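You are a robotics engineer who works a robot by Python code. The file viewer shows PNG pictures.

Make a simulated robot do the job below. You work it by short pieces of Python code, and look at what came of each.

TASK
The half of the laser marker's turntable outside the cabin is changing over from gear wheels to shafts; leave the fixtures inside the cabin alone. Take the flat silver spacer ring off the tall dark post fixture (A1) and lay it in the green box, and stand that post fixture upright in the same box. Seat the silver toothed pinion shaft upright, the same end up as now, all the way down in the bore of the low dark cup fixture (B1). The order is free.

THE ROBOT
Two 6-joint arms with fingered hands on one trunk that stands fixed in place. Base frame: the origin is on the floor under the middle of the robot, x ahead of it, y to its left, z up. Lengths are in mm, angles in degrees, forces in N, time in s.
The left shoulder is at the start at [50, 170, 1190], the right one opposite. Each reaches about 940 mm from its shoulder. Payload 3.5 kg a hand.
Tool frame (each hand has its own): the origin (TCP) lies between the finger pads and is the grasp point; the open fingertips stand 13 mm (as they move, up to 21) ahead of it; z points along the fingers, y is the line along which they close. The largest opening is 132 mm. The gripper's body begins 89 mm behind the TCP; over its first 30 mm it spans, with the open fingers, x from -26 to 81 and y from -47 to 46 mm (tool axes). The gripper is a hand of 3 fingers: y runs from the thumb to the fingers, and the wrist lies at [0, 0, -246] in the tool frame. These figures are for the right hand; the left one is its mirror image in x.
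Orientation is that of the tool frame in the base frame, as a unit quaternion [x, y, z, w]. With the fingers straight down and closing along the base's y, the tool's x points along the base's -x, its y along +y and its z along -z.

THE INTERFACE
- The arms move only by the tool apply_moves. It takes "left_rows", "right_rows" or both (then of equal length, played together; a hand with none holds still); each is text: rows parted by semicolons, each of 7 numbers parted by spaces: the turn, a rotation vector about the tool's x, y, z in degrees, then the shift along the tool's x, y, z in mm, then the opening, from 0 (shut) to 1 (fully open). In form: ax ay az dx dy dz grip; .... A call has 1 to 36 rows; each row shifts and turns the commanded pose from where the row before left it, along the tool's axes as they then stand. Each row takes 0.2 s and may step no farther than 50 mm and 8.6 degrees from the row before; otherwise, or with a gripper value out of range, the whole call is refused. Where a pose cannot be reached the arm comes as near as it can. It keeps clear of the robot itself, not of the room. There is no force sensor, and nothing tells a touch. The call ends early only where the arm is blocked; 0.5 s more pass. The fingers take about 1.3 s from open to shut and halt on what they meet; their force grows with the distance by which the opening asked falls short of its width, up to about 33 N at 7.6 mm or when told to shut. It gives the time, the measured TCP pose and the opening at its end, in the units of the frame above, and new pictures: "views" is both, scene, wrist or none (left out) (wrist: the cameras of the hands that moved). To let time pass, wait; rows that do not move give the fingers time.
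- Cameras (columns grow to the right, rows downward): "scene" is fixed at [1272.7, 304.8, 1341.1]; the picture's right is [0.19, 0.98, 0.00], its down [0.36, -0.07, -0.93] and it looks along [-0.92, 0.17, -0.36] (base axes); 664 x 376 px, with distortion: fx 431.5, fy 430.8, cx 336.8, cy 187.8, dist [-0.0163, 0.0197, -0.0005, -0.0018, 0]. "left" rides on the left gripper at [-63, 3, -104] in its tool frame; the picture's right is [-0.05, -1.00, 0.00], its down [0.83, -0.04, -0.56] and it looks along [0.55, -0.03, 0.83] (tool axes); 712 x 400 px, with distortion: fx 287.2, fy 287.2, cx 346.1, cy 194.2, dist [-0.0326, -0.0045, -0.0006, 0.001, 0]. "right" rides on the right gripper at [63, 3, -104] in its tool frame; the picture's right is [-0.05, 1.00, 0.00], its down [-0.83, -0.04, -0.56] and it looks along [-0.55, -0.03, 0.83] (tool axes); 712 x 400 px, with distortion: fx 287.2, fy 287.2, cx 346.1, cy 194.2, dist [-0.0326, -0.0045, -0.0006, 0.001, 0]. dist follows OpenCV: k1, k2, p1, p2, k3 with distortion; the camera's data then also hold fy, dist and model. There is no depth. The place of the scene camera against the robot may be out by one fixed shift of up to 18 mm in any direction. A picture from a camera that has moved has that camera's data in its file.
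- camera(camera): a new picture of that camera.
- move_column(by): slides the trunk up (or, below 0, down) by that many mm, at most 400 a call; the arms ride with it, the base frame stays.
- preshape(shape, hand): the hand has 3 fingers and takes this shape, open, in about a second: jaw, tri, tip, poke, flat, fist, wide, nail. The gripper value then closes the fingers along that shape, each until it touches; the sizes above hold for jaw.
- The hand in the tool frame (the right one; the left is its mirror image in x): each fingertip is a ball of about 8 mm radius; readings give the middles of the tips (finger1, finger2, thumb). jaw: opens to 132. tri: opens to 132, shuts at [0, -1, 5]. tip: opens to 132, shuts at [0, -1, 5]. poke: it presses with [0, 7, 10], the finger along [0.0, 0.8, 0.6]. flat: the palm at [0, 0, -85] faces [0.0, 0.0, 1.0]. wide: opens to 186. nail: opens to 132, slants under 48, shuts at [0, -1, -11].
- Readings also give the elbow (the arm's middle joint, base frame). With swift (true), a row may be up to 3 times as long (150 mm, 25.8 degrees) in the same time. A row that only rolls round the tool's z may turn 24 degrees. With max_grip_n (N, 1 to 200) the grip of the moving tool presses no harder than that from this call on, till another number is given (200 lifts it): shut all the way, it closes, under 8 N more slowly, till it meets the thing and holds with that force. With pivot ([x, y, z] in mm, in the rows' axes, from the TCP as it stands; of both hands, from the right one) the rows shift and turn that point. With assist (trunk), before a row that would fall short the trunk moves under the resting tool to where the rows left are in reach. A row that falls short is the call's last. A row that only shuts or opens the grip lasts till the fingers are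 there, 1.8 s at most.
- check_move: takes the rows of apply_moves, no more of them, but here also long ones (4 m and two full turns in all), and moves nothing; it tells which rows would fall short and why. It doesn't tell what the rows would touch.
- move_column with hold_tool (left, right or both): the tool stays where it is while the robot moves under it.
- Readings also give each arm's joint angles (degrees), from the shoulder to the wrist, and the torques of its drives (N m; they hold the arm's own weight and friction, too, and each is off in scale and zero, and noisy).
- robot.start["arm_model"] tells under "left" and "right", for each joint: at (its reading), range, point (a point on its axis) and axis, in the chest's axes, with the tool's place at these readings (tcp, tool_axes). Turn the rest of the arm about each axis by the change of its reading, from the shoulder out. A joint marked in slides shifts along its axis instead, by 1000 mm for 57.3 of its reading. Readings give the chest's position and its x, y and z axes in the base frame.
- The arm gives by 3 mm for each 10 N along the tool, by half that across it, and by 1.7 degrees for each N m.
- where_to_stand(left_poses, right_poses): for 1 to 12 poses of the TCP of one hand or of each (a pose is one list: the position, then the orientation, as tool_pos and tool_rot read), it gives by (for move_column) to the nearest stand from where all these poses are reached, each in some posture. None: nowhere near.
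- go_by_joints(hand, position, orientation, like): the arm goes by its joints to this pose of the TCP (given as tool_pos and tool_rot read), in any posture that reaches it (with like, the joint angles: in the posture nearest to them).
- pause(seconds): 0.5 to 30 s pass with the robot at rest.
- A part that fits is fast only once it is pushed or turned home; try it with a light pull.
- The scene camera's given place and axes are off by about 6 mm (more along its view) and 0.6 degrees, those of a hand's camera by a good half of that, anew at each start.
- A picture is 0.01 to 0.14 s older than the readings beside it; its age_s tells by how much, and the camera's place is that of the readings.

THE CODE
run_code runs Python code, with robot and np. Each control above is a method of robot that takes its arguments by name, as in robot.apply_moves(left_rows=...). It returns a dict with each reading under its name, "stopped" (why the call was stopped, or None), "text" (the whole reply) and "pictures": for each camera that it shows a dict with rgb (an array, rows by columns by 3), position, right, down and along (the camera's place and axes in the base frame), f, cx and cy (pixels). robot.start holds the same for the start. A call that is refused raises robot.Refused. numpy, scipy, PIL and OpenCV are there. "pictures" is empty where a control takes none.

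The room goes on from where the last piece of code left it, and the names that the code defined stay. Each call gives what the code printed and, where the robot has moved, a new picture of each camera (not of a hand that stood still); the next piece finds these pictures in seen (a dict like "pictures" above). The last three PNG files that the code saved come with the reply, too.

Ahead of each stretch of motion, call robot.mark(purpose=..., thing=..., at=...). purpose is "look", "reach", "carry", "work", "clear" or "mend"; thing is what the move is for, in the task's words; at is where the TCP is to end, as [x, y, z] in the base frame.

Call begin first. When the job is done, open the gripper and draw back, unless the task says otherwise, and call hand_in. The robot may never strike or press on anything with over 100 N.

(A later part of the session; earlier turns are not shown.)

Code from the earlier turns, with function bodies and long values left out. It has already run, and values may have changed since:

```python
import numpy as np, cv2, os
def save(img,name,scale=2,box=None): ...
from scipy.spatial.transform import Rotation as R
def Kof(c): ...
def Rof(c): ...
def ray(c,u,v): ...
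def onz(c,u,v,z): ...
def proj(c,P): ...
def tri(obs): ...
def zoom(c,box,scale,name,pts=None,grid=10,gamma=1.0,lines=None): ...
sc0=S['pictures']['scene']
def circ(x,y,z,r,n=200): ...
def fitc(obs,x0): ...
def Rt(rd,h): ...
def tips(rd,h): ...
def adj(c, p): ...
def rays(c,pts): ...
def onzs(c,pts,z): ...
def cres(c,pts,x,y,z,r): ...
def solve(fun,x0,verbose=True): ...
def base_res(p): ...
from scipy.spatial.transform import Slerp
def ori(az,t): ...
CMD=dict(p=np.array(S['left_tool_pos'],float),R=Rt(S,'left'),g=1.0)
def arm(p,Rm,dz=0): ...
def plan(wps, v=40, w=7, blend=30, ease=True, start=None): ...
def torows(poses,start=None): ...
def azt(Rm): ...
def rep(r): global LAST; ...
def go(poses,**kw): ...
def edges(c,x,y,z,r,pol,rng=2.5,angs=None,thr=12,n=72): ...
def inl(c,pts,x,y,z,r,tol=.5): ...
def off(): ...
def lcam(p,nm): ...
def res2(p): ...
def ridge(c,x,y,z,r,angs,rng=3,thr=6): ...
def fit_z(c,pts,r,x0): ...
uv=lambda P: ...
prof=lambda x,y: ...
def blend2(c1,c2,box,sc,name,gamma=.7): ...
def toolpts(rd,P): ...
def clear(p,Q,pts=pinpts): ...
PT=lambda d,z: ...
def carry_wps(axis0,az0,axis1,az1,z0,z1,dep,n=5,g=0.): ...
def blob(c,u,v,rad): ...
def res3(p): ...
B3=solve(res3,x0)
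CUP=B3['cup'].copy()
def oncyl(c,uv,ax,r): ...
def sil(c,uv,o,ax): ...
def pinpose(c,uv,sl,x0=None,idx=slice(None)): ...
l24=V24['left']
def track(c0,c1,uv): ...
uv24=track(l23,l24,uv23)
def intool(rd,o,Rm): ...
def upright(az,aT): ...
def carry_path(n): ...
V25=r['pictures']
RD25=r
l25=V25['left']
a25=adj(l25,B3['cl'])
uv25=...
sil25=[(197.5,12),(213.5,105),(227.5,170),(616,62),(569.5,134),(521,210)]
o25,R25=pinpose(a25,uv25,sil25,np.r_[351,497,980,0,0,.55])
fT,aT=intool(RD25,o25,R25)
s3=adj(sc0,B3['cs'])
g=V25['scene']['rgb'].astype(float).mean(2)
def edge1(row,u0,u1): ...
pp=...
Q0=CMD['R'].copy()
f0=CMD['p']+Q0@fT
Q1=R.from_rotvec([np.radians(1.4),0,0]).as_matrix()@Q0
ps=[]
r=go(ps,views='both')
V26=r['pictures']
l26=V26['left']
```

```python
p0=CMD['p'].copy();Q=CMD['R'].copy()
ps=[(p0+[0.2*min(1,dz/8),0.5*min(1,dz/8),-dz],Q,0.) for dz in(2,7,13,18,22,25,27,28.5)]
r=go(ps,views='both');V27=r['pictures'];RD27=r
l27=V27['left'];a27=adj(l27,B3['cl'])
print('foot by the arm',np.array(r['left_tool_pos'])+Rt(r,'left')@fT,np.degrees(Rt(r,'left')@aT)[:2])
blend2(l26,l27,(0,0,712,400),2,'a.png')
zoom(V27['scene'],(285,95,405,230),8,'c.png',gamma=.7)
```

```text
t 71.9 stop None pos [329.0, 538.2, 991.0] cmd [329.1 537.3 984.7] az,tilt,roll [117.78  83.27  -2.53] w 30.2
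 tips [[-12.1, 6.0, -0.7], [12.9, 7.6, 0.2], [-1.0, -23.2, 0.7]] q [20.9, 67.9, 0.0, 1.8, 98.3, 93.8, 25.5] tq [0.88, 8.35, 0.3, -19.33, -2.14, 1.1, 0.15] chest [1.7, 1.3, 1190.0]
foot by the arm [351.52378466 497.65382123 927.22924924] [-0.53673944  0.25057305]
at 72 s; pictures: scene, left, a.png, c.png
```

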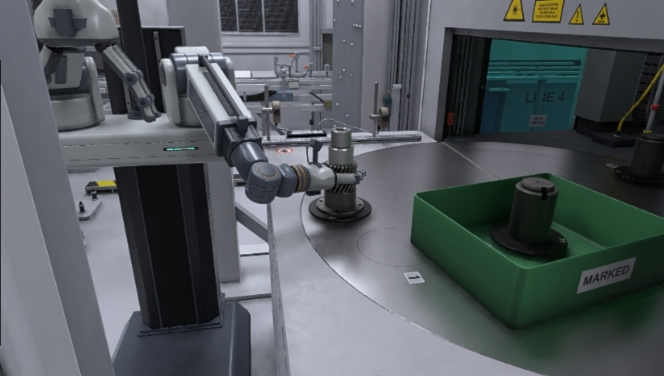

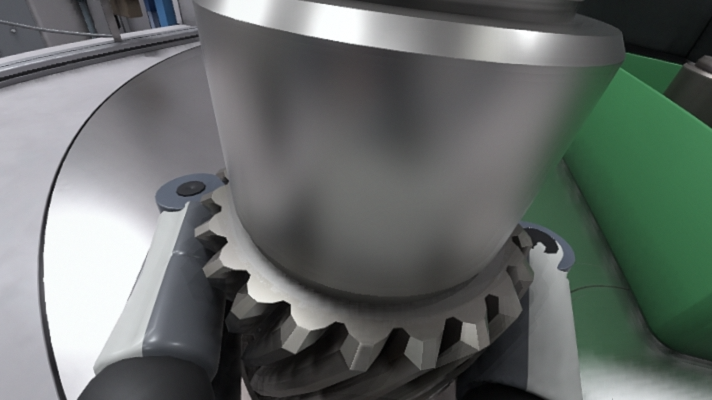

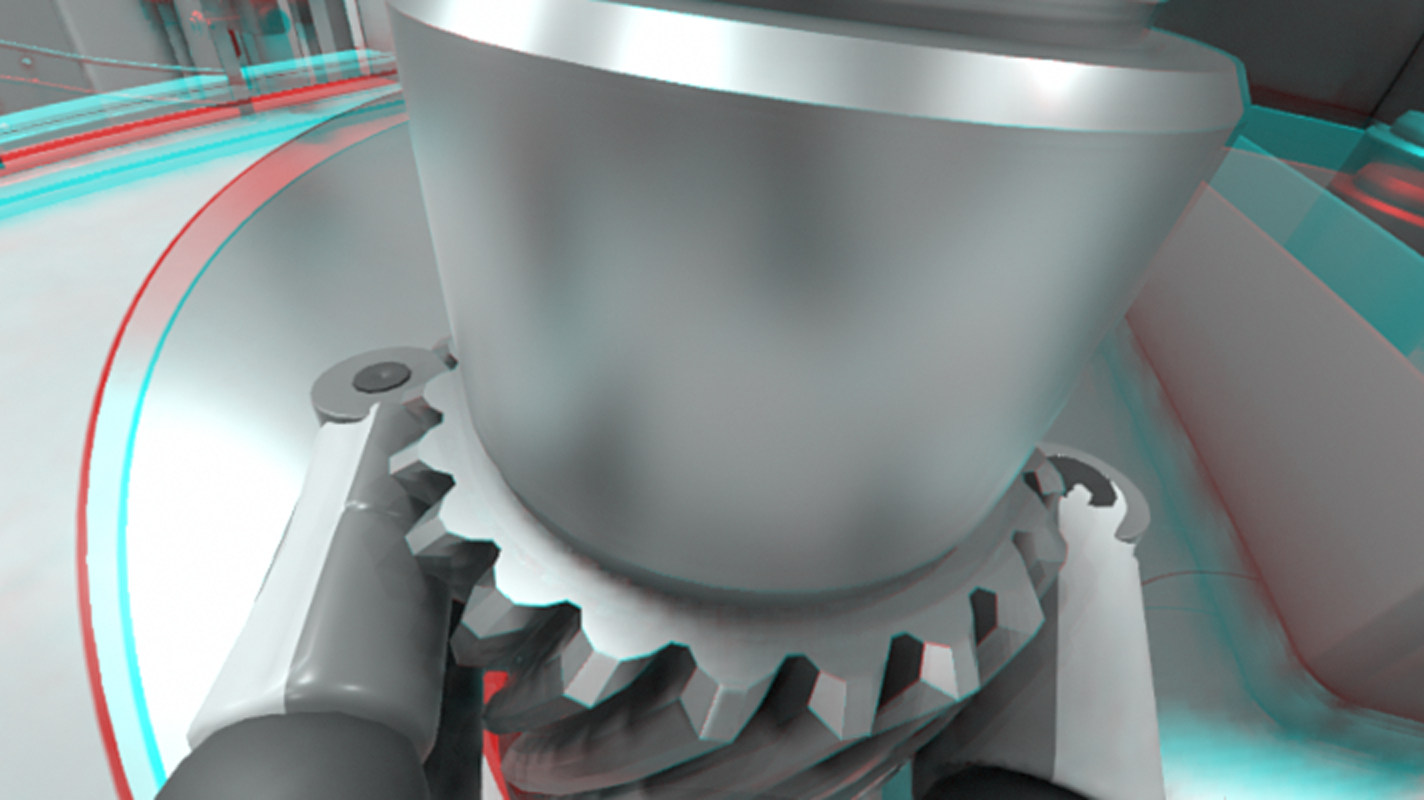

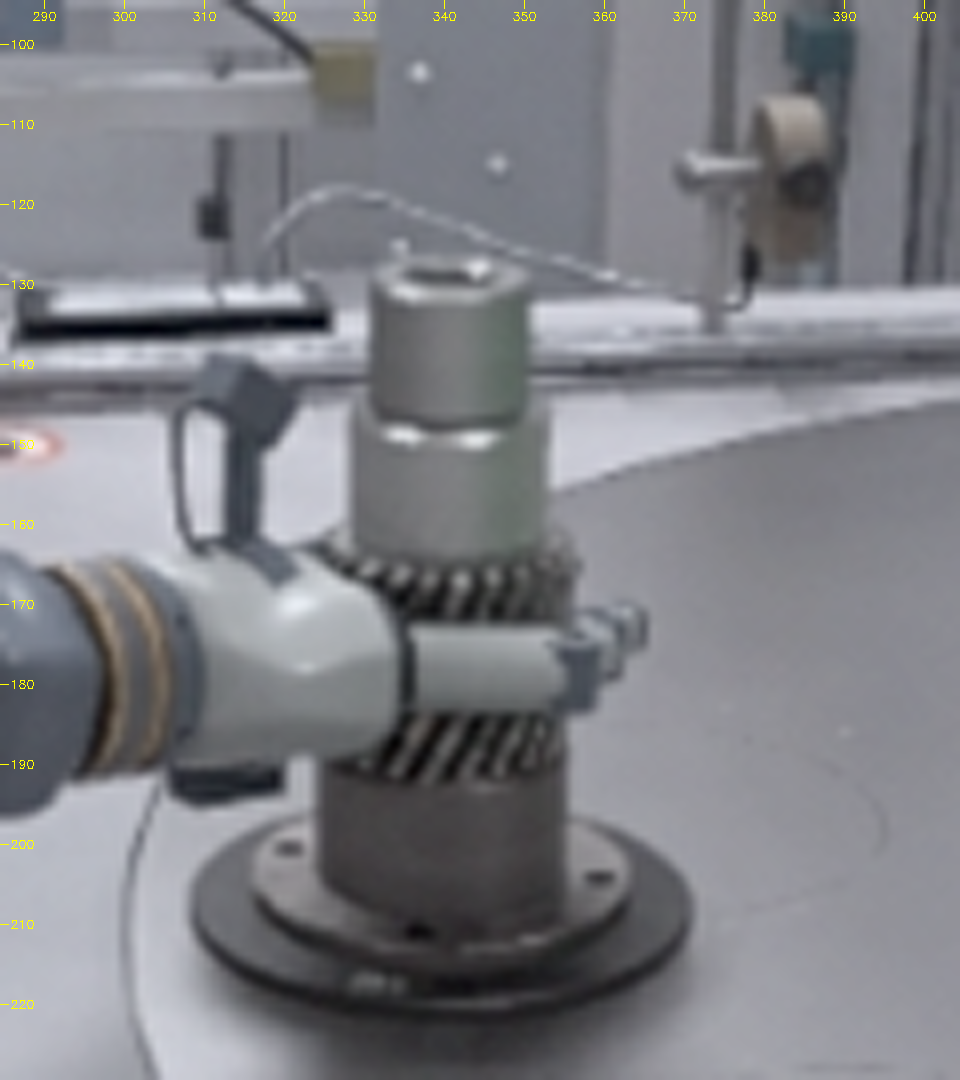

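```python
robot.mark(purpose='clear',thing='pinion shaft',at=[392,405,1020])
p0=CMD['p'].copy();Q=CMD['R'].copy();bk=-ori(118,90)[:,2]
r=go([(p0+[0,0,2],Q,0.30),(p0+[0,0,3.5],Q,0.45),(p0+[0,0,4]+bk*2,Q,0.9)],views='both');V28=r['pictures'];RD28=r
zoom(V28['scene'],(285,95,405,230),8,'c.png',gamma=.7)
ps=plan([(CMD['p']+bk*75+[0,0,6],Q,0.9),(CMD['p']+bk*150+[-8,-4,35],ori(110,78),0.9)],v=30,blend=25)
pp=np.vstack([circ(*CUP,z,rr,24) for z,rr in[(1100,23),(1080,23),(1060,28),(1040,28),(1023,36.5),(1005,36.5),(985,36.5),(963,36.5),(940,36),(912,75)]])
for p,Qx,_ in ps: print(np.round(p),arm(p,Qx),clear(p,Qx,pp))
print(robot.check_move(left_rows=torows(ps))['text'])
```

```text
t 73.7 stop None pos [329.6, 536.0, 991.0] cmd [330.1 535.5 988.7] az,tilt,roll [117.81  84.07  -2.71] w 117.3
 tips [[-11.9, 67.1, 4.5], [11.8, 67.3, 5.3], [-0.4, -68.0, 4.7]] q [20.7, 67.4, 0.0, 2.0, 97.6, 94.3, 26.1] tq [0.97, 6.38, 0.49, -14.13, -0.97, 0.45, -0.02] chest [0.2, 1.3, 1189.4]
[334. 529. 989.] (458, 96) (9, 17, 6)
[342. 513. 991.] (461, 98) (28, 35, 16)
[354. 490. 993.] (465, 101) (51, 61, 18)
[366. 467. 997.] (468, 104) (69, 86, 23)
[ 375.  444. 1005.] (458, 104) (96, 111, 36)
[ 384.  422. 1014.] (448, 105) (123, 136, 51)
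[ 390.  406. 1021.] (443, 105) (143, 151, 64)
[ 392.  399. 1024.] (441, 105) (151, 158, 69)
every row is in reach
left fingertips at the last pose, as now bent (base frame): [[326.0, 383.0, 1037.0], [328.0, 378.0, 1013.0], [454.0, 426.0, 1025.0]]
at 74 s; pictures: scene, left, c.png
```

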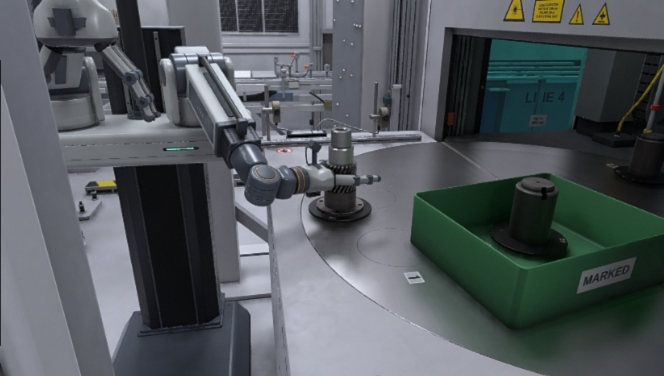

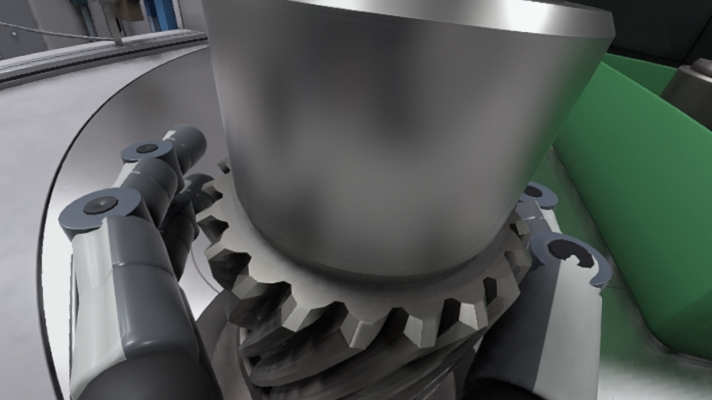

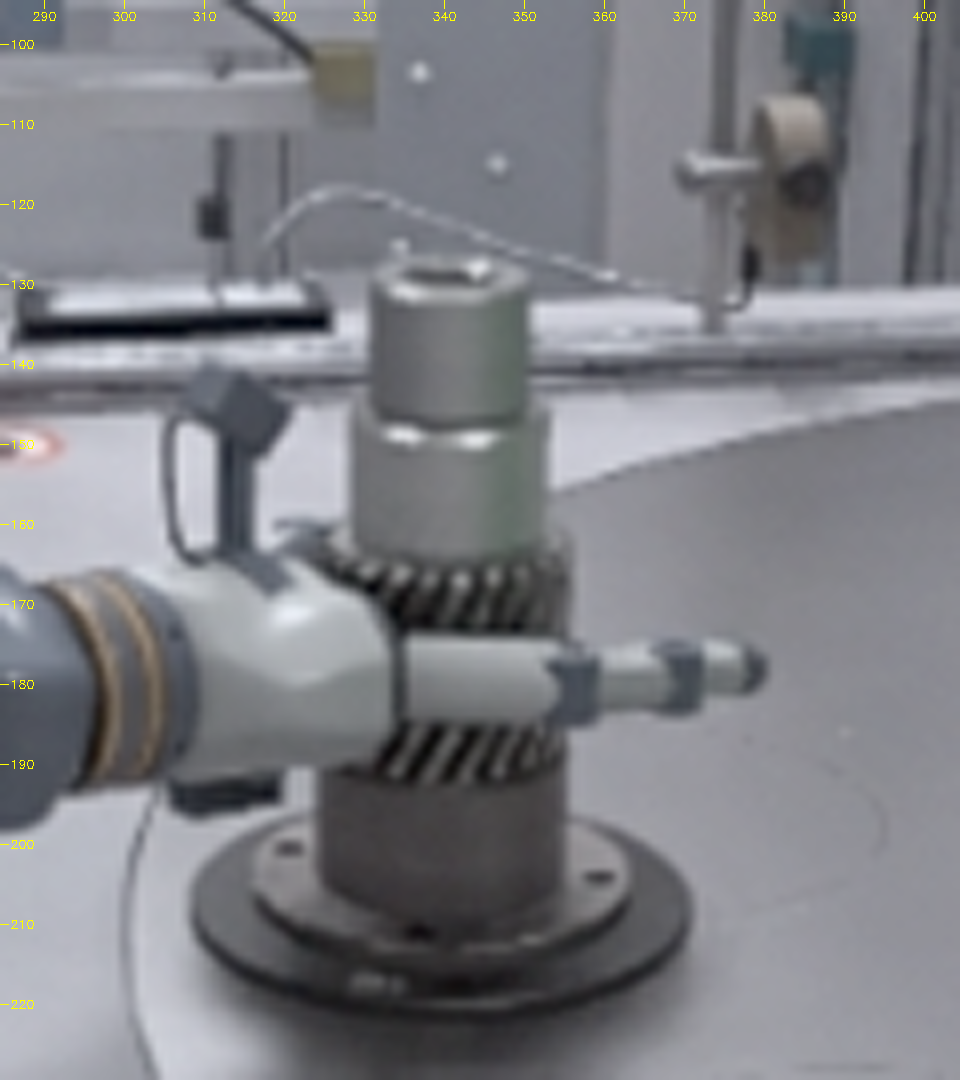

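```python
r=go(ps,views='both');V29=r['pictures'];RD29=r
l29=V29['left'];a29=adj(l29,B3['cl'])
zoom(l29,(200,0,520,260),5,'a.png',gamma=.7,grid=20,pts=np.vstack([proj(a29,circ(*CUP,962.8,36.1,60)),proj(a29,circ(*CUP,912,75.2,60))]))
save(V29['scene']['rgb'],'s.png',2.5)
blend2(sc0,V29['scene'],(250,80,664,376),3,'c.png')
```

```text
t 75.7 stop None pos [391.3, 399.3, 1027.3] cmd [ 392.5  399.1 1023.7] az,tilt,roll [109.93  78.07  -0.24] w 117.5
 tips [[-11.9, 67.1, 4.5], [11.8, 67.3, 5.3], [-0.4, -68.0, 4.7]] q [0.3, 75.1, 0.0, 1.0, 107.0, 105.2, 19.5] tq [1.2, 6.4, 0.39, -9.11, -1.03, 0.43, -0.01] chest [0.2, 1.0, 1189.4]
at 76 s; pictures: scene, left, a.png, s.png, c.png
```

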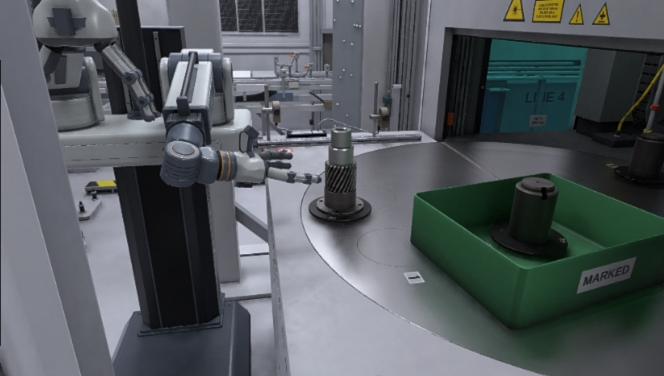

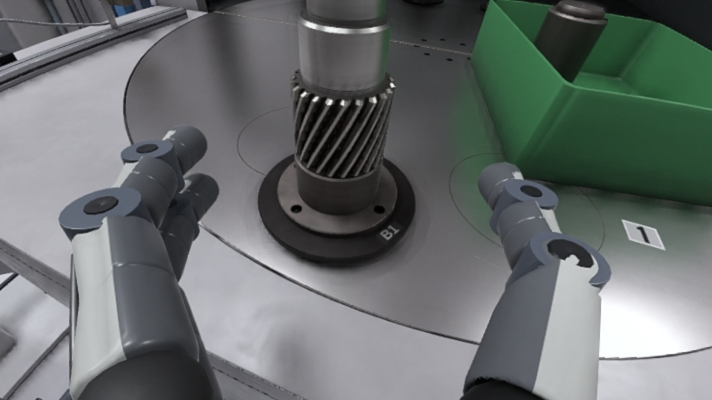

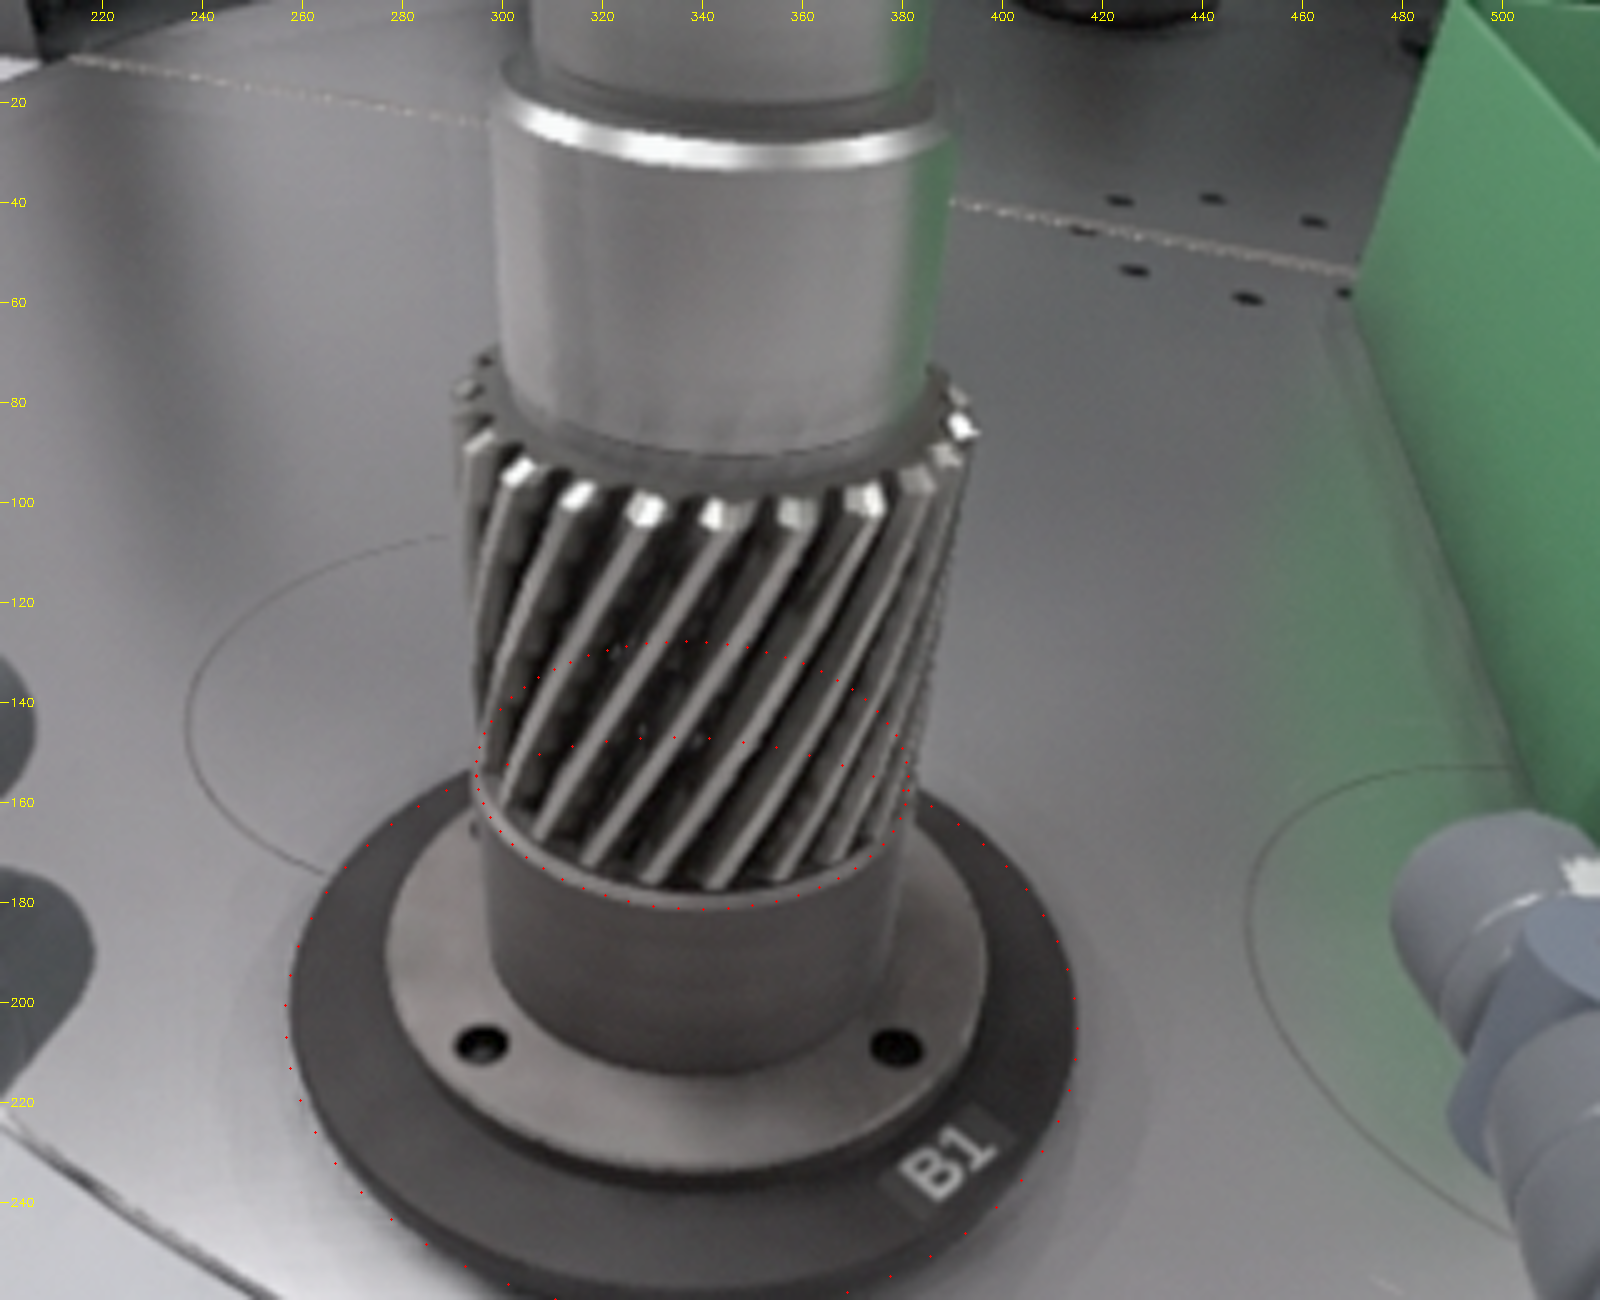

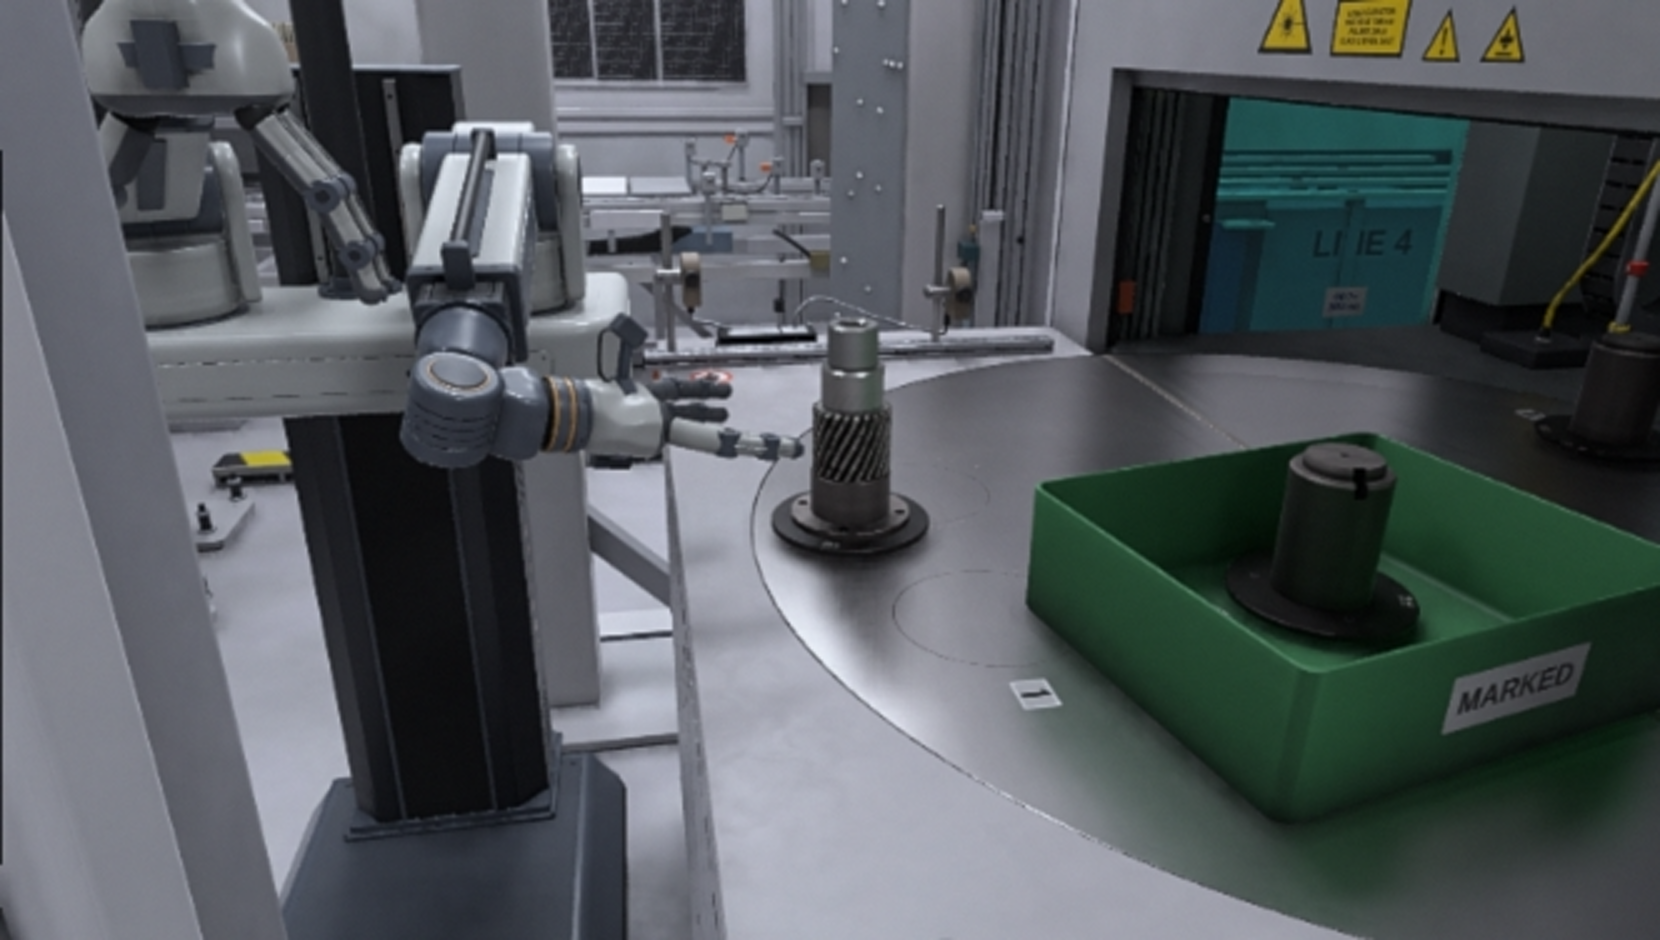

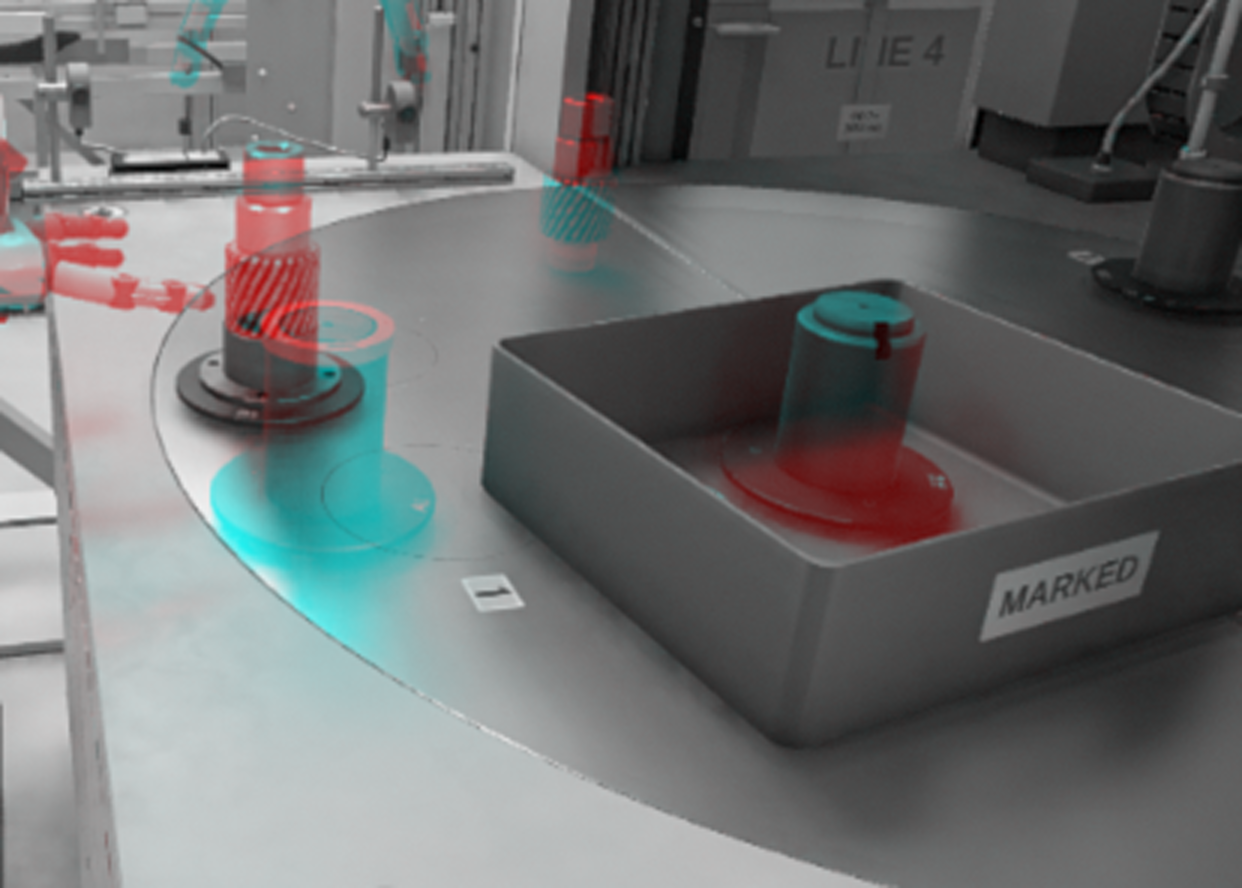

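Request:
hand_in()

```text
Handed in.
```

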